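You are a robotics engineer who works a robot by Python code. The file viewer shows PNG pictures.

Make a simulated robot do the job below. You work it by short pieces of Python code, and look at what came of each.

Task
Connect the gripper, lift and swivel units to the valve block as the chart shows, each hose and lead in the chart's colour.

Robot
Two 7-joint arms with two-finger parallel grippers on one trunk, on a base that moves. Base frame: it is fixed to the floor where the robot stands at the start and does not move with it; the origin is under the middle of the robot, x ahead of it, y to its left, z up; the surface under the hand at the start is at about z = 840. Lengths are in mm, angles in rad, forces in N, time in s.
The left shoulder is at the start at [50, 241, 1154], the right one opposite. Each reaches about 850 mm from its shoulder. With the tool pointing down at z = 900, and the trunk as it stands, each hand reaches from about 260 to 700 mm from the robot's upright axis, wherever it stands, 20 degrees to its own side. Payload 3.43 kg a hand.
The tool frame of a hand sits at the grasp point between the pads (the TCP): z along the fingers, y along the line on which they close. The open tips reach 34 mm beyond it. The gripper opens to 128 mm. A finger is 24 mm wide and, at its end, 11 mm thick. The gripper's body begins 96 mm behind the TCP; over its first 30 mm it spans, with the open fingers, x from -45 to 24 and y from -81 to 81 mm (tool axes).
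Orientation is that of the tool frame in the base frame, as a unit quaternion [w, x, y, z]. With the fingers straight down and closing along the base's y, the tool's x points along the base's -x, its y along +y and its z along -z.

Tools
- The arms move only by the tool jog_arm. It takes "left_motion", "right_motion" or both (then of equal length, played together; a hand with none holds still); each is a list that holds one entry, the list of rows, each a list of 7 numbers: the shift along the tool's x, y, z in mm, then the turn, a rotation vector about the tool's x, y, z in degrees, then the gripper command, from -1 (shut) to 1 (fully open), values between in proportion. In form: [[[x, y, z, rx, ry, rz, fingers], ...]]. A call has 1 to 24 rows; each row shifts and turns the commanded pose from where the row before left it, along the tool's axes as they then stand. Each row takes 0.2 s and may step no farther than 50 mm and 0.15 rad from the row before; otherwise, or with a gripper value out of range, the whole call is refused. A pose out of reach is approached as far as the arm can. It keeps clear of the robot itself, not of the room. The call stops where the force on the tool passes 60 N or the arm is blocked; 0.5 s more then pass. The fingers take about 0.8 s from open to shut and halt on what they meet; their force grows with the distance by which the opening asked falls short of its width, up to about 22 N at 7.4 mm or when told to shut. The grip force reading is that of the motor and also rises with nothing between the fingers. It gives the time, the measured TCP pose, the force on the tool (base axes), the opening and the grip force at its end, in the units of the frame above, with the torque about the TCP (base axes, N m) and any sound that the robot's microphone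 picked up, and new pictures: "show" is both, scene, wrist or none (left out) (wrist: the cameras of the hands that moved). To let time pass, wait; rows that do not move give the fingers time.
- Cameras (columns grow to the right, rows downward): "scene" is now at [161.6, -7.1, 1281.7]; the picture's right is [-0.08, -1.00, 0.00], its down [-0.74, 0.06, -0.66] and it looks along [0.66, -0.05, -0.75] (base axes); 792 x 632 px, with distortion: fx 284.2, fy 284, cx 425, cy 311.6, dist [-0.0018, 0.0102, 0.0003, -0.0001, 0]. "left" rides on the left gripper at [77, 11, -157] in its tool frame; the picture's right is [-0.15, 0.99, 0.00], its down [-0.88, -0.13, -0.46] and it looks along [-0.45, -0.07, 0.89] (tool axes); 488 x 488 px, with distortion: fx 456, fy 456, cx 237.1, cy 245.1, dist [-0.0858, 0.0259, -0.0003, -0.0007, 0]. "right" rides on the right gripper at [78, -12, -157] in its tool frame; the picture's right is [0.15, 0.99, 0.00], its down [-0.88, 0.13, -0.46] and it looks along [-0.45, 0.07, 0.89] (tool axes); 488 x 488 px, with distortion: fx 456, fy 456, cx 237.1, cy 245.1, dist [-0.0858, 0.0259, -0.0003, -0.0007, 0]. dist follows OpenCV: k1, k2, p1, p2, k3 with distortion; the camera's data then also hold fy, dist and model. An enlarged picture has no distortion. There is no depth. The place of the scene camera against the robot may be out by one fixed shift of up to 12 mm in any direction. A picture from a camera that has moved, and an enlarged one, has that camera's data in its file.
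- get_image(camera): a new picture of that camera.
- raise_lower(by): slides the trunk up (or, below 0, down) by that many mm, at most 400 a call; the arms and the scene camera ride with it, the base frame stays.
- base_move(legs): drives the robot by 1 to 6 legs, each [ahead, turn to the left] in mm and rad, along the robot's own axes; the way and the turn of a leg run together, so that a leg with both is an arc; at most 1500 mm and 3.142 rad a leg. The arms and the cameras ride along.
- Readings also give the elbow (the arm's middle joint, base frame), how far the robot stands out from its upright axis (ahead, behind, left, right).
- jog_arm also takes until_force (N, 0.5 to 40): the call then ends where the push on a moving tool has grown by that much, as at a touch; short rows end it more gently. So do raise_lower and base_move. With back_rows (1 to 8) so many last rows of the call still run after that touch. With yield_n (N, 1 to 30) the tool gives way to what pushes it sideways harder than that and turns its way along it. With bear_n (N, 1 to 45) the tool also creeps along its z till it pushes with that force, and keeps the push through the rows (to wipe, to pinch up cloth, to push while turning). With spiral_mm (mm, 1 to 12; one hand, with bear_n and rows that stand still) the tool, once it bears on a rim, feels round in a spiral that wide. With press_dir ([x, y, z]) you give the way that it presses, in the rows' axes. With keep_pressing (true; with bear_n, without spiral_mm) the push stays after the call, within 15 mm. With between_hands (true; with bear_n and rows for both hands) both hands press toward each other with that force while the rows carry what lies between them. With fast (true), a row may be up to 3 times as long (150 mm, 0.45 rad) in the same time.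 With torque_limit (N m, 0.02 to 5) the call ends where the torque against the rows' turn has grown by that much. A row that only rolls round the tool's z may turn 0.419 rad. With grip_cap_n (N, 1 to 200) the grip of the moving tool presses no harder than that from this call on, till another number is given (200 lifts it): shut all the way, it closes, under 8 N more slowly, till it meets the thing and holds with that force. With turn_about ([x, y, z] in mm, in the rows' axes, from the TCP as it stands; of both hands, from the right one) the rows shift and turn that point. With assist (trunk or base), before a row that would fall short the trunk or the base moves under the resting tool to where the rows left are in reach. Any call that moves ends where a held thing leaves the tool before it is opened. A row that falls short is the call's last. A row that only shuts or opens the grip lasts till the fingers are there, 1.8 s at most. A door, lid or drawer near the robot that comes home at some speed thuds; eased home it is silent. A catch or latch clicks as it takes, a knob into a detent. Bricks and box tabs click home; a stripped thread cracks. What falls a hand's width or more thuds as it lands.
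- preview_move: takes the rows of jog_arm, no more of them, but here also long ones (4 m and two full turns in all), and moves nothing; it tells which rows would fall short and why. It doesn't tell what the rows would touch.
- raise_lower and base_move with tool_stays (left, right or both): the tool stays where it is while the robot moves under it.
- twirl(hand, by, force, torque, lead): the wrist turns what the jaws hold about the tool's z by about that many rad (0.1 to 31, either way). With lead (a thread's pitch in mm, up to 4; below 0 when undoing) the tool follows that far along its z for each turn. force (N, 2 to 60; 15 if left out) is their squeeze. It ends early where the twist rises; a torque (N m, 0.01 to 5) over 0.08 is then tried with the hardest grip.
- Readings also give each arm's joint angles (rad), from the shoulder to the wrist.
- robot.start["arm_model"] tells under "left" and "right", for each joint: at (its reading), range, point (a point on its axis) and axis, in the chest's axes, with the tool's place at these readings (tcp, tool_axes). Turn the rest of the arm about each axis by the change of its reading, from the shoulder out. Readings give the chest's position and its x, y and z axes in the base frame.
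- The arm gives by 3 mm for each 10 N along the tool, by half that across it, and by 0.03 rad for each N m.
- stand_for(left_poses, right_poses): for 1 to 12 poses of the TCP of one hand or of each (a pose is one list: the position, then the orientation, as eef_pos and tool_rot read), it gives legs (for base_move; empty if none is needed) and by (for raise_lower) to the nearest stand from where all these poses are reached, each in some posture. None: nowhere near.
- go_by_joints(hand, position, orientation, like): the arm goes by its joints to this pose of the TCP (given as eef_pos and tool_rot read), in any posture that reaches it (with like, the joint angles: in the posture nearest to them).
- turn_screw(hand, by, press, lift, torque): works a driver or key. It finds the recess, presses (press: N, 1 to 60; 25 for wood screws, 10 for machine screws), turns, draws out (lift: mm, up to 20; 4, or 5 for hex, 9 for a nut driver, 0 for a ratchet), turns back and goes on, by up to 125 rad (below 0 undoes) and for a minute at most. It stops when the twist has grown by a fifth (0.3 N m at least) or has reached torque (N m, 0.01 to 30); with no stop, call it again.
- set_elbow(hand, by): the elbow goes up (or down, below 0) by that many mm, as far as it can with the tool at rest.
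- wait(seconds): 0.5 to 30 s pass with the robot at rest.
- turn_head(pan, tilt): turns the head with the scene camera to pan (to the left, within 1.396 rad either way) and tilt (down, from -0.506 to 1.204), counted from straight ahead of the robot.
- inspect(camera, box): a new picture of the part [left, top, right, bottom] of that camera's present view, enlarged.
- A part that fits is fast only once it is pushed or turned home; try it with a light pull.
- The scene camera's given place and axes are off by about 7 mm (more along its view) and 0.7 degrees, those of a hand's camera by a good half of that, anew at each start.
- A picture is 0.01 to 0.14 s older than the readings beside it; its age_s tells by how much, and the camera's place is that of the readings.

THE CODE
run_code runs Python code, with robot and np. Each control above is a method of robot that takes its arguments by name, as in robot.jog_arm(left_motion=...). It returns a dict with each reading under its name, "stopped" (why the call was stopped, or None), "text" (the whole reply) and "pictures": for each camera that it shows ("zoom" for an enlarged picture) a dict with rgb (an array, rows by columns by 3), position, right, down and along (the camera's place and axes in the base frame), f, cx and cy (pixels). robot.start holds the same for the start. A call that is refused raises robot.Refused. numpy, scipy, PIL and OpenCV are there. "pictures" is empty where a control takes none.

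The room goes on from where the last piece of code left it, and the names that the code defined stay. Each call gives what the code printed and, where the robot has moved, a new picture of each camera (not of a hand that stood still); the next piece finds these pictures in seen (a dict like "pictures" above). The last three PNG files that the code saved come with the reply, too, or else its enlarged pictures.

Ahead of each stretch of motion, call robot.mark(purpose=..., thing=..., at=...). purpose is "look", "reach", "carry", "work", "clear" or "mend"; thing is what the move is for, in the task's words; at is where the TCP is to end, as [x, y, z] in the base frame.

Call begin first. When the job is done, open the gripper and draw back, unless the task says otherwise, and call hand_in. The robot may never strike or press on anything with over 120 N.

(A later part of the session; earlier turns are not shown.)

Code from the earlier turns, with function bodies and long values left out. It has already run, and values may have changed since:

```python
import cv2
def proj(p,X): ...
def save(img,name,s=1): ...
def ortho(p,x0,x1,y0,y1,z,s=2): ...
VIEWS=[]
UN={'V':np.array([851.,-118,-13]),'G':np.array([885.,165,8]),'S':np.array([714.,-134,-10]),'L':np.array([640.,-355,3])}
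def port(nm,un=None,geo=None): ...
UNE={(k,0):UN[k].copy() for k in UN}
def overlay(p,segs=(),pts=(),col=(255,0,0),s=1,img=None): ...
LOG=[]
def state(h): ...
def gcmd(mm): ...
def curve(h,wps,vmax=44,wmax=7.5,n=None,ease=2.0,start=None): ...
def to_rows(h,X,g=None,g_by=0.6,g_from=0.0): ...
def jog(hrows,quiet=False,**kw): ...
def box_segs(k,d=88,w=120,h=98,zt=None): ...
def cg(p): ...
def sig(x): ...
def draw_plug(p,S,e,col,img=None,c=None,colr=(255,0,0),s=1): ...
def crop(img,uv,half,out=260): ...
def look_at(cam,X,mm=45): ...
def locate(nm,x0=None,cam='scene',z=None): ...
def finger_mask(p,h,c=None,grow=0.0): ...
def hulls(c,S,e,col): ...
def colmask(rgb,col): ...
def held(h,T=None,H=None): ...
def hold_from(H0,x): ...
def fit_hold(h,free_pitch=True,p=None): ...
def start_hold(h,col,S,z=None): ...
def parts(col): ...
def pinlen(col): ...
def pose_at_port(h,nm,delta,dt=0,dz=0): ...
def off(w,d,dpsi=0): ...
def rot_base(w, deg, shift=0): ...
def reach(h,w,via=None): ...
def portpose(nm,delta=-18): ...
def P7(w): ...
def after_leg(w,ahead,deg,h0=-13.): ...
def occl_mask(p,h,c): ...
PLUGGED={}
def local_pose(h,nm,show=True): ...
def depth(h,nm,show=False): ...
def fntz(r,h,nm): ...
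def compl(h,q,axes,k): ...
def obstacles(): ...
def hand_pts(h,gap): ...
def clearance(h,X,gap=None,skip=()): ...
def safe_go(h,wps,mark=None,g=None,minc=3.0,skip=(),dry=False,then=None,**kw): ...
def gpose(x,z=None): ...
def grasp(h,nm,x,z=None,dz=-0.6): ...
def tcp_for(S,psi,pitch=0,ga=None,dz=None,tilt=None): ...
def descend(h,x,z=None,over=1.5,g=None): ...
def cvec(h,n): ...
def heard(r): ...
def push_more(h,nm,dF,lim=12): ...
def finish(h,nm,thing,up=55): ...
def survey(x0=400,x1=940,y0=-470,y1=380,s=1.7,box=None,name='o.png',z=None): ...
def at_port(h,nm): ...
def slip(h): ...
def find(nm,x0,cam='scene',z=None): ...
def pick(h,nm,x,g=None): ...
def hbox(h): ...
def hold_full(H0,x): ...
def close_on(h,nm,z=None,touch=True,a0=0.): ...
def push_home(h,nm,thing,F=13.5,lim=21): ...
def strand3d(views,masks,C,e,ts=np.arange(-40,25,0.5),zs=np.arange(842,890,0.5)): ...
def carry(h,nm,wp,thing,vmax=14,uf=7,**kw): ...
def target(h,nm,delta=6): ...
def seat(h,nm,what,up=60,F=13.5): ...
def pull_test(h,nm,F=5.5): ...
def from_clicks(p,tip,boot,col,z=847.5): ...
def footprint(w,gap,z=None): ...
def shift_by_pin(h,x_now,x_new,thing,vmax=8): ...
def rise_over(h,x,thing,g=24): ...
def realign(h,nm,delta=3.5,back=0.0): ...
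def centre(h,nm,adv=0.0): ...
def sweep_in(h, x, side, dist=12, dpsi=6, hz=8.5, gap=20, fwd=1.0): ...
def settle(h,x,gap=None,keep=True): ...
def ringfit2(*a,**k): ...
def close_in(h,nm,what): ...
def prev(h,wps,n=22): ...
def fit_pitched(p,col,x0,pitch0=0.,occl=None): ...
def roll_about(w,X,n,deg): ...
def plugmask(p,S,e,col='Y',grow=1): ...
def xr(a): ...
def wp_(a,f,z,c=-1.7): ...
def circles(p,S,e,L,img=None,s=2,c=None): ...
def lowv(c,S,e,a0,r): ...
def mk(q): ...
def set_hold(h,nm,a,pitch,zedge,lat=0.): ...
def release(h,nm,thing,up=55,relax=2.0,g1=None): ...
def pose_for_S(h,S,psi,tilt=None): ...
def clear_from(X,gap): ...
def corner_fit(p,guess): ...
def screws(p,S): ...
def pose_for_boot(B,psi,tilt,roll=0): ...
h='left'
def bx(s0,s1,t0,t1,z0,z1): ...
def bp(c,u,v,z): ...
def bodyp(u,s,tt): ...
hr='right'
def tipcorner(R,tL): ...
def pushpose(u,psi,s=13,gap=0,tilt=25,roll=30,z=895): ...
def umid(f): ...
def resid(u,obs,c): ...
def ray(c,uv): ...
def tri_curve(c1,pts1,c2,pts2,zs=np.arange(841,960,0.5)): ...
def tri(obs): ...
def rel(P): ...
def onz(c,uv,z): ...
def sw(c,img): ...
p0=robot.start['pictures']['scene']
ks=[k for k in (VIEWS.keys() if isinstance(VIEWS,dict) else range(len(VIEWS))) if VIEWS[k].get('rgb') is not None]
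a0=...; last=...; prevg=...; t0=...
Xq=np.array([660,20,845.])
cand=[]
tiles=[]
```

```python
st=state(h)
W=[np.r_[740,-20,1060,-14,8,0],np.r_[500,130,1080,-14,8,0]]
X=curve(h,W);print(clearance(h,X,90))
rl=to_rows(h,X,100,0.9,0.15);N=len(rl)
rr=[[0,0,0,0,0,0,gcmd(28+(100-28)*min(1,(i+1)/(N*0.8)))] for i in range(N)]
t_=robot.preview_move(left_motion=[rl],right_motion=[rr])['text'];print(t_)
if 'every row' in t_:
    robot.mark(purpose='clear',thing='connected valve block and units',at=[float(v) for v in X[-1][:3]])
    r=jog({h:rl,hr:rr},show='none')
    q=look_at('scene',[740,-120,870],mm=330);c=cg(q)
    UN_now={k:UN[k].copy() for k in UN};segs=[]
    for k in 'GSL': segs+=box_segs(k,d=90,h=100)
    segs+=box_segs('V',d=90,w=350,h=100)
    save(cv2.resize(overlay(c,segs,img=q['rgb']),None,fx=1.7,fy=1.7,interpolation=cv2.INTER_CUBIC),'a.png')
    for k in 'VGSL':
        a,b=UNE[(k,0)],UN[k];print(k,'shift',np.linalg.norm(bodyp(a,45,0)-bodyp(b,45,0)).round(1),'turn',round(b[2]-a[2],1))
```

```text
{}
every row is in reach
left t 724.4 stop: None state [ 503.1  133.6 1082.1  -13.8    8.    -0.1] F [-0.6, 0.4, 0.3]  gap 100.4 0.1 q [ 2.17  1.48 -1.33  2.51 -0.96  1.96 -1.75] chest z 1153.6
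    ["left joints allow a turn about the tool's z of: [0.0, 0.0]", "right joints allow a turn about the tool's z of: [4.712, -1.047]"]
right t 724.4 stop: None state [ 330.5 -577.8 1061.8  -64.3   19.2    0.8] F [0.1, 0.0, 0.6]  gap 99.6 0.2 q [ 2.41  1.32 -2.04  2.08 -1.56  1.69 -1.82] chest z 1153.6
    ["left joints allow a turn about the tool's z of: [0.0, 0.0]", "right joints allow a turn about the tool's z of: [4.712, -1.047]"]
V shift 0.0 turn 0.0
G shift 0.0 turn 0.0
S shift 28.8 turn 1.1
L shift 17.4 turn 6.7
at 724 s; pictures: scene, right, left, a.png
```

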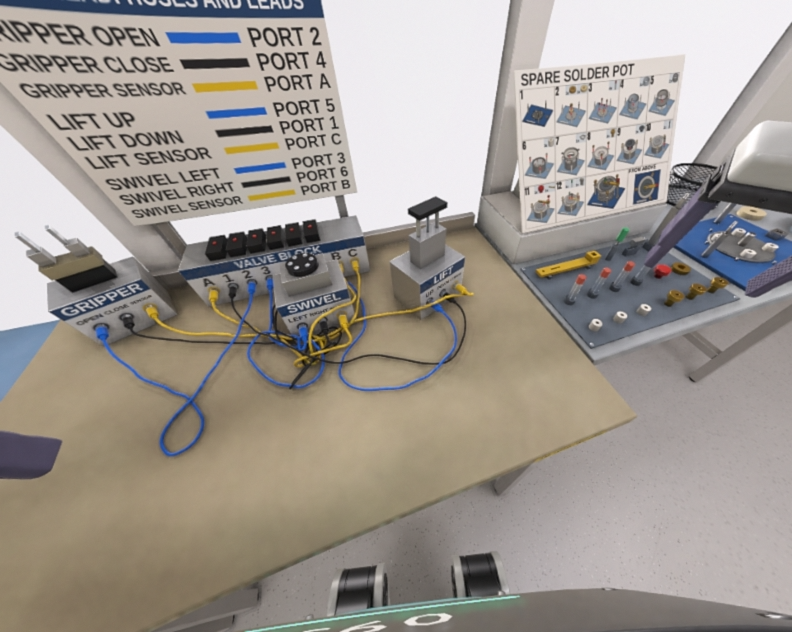

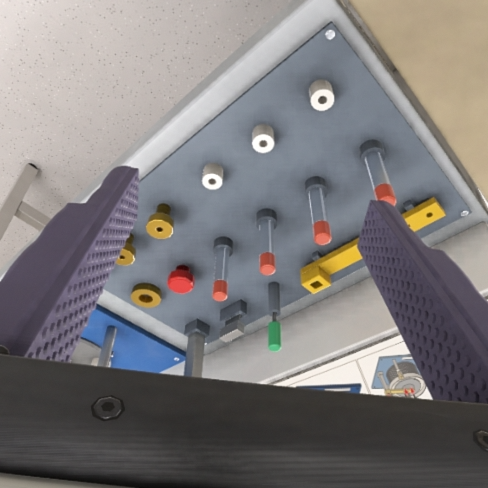

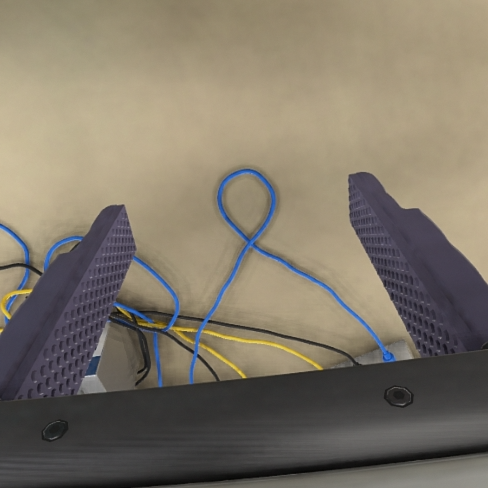

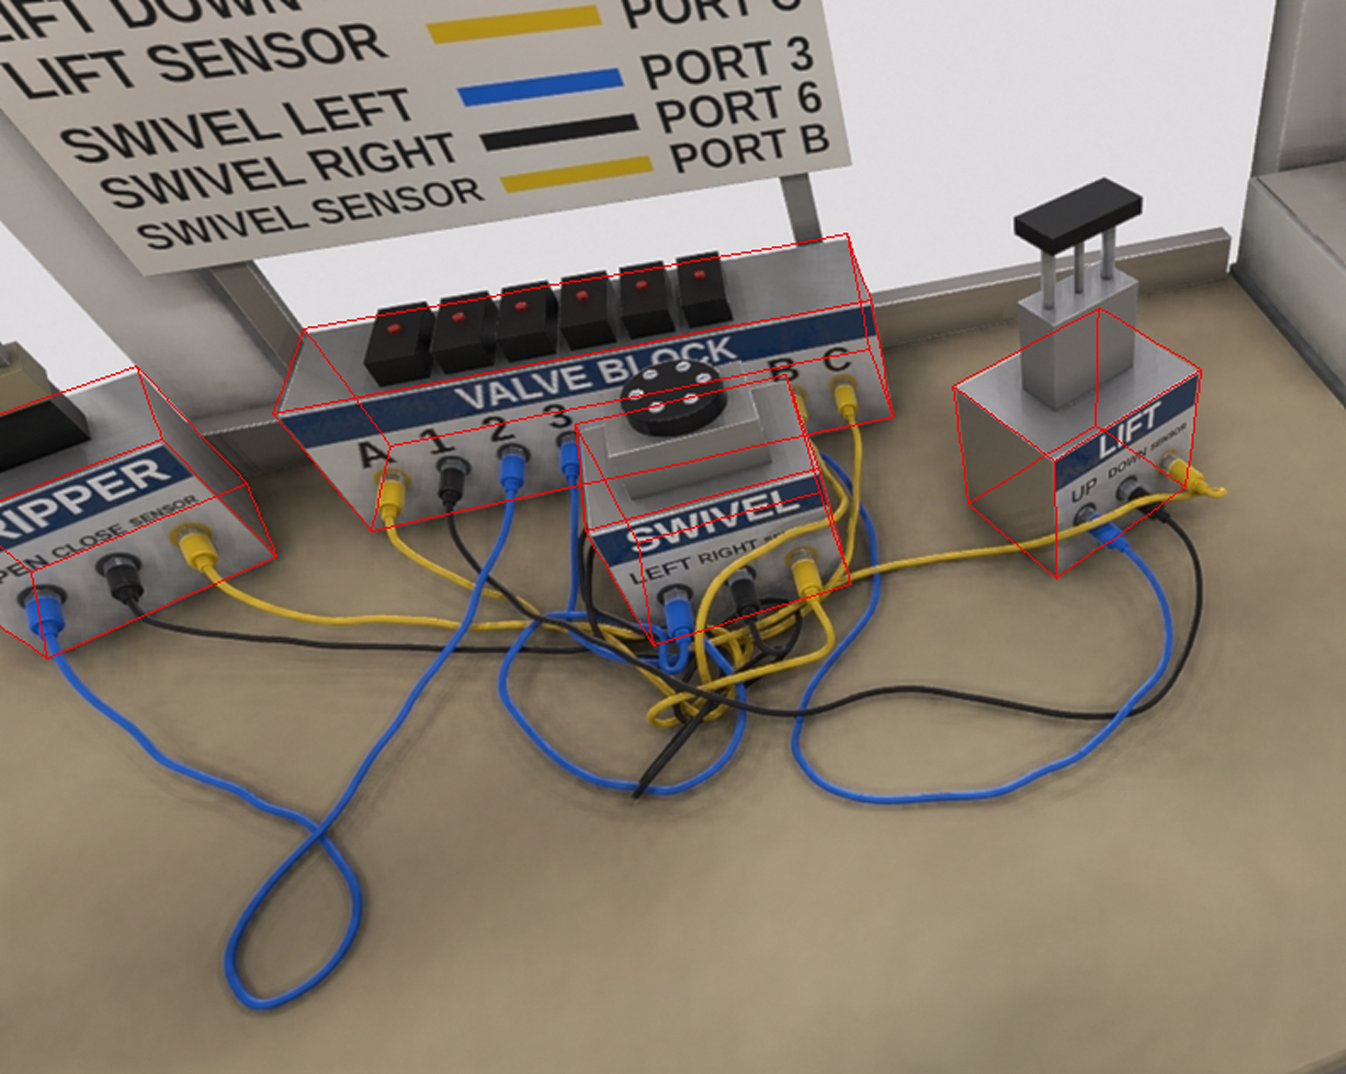

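Request:
hand_in()

```text
Handed in.
```

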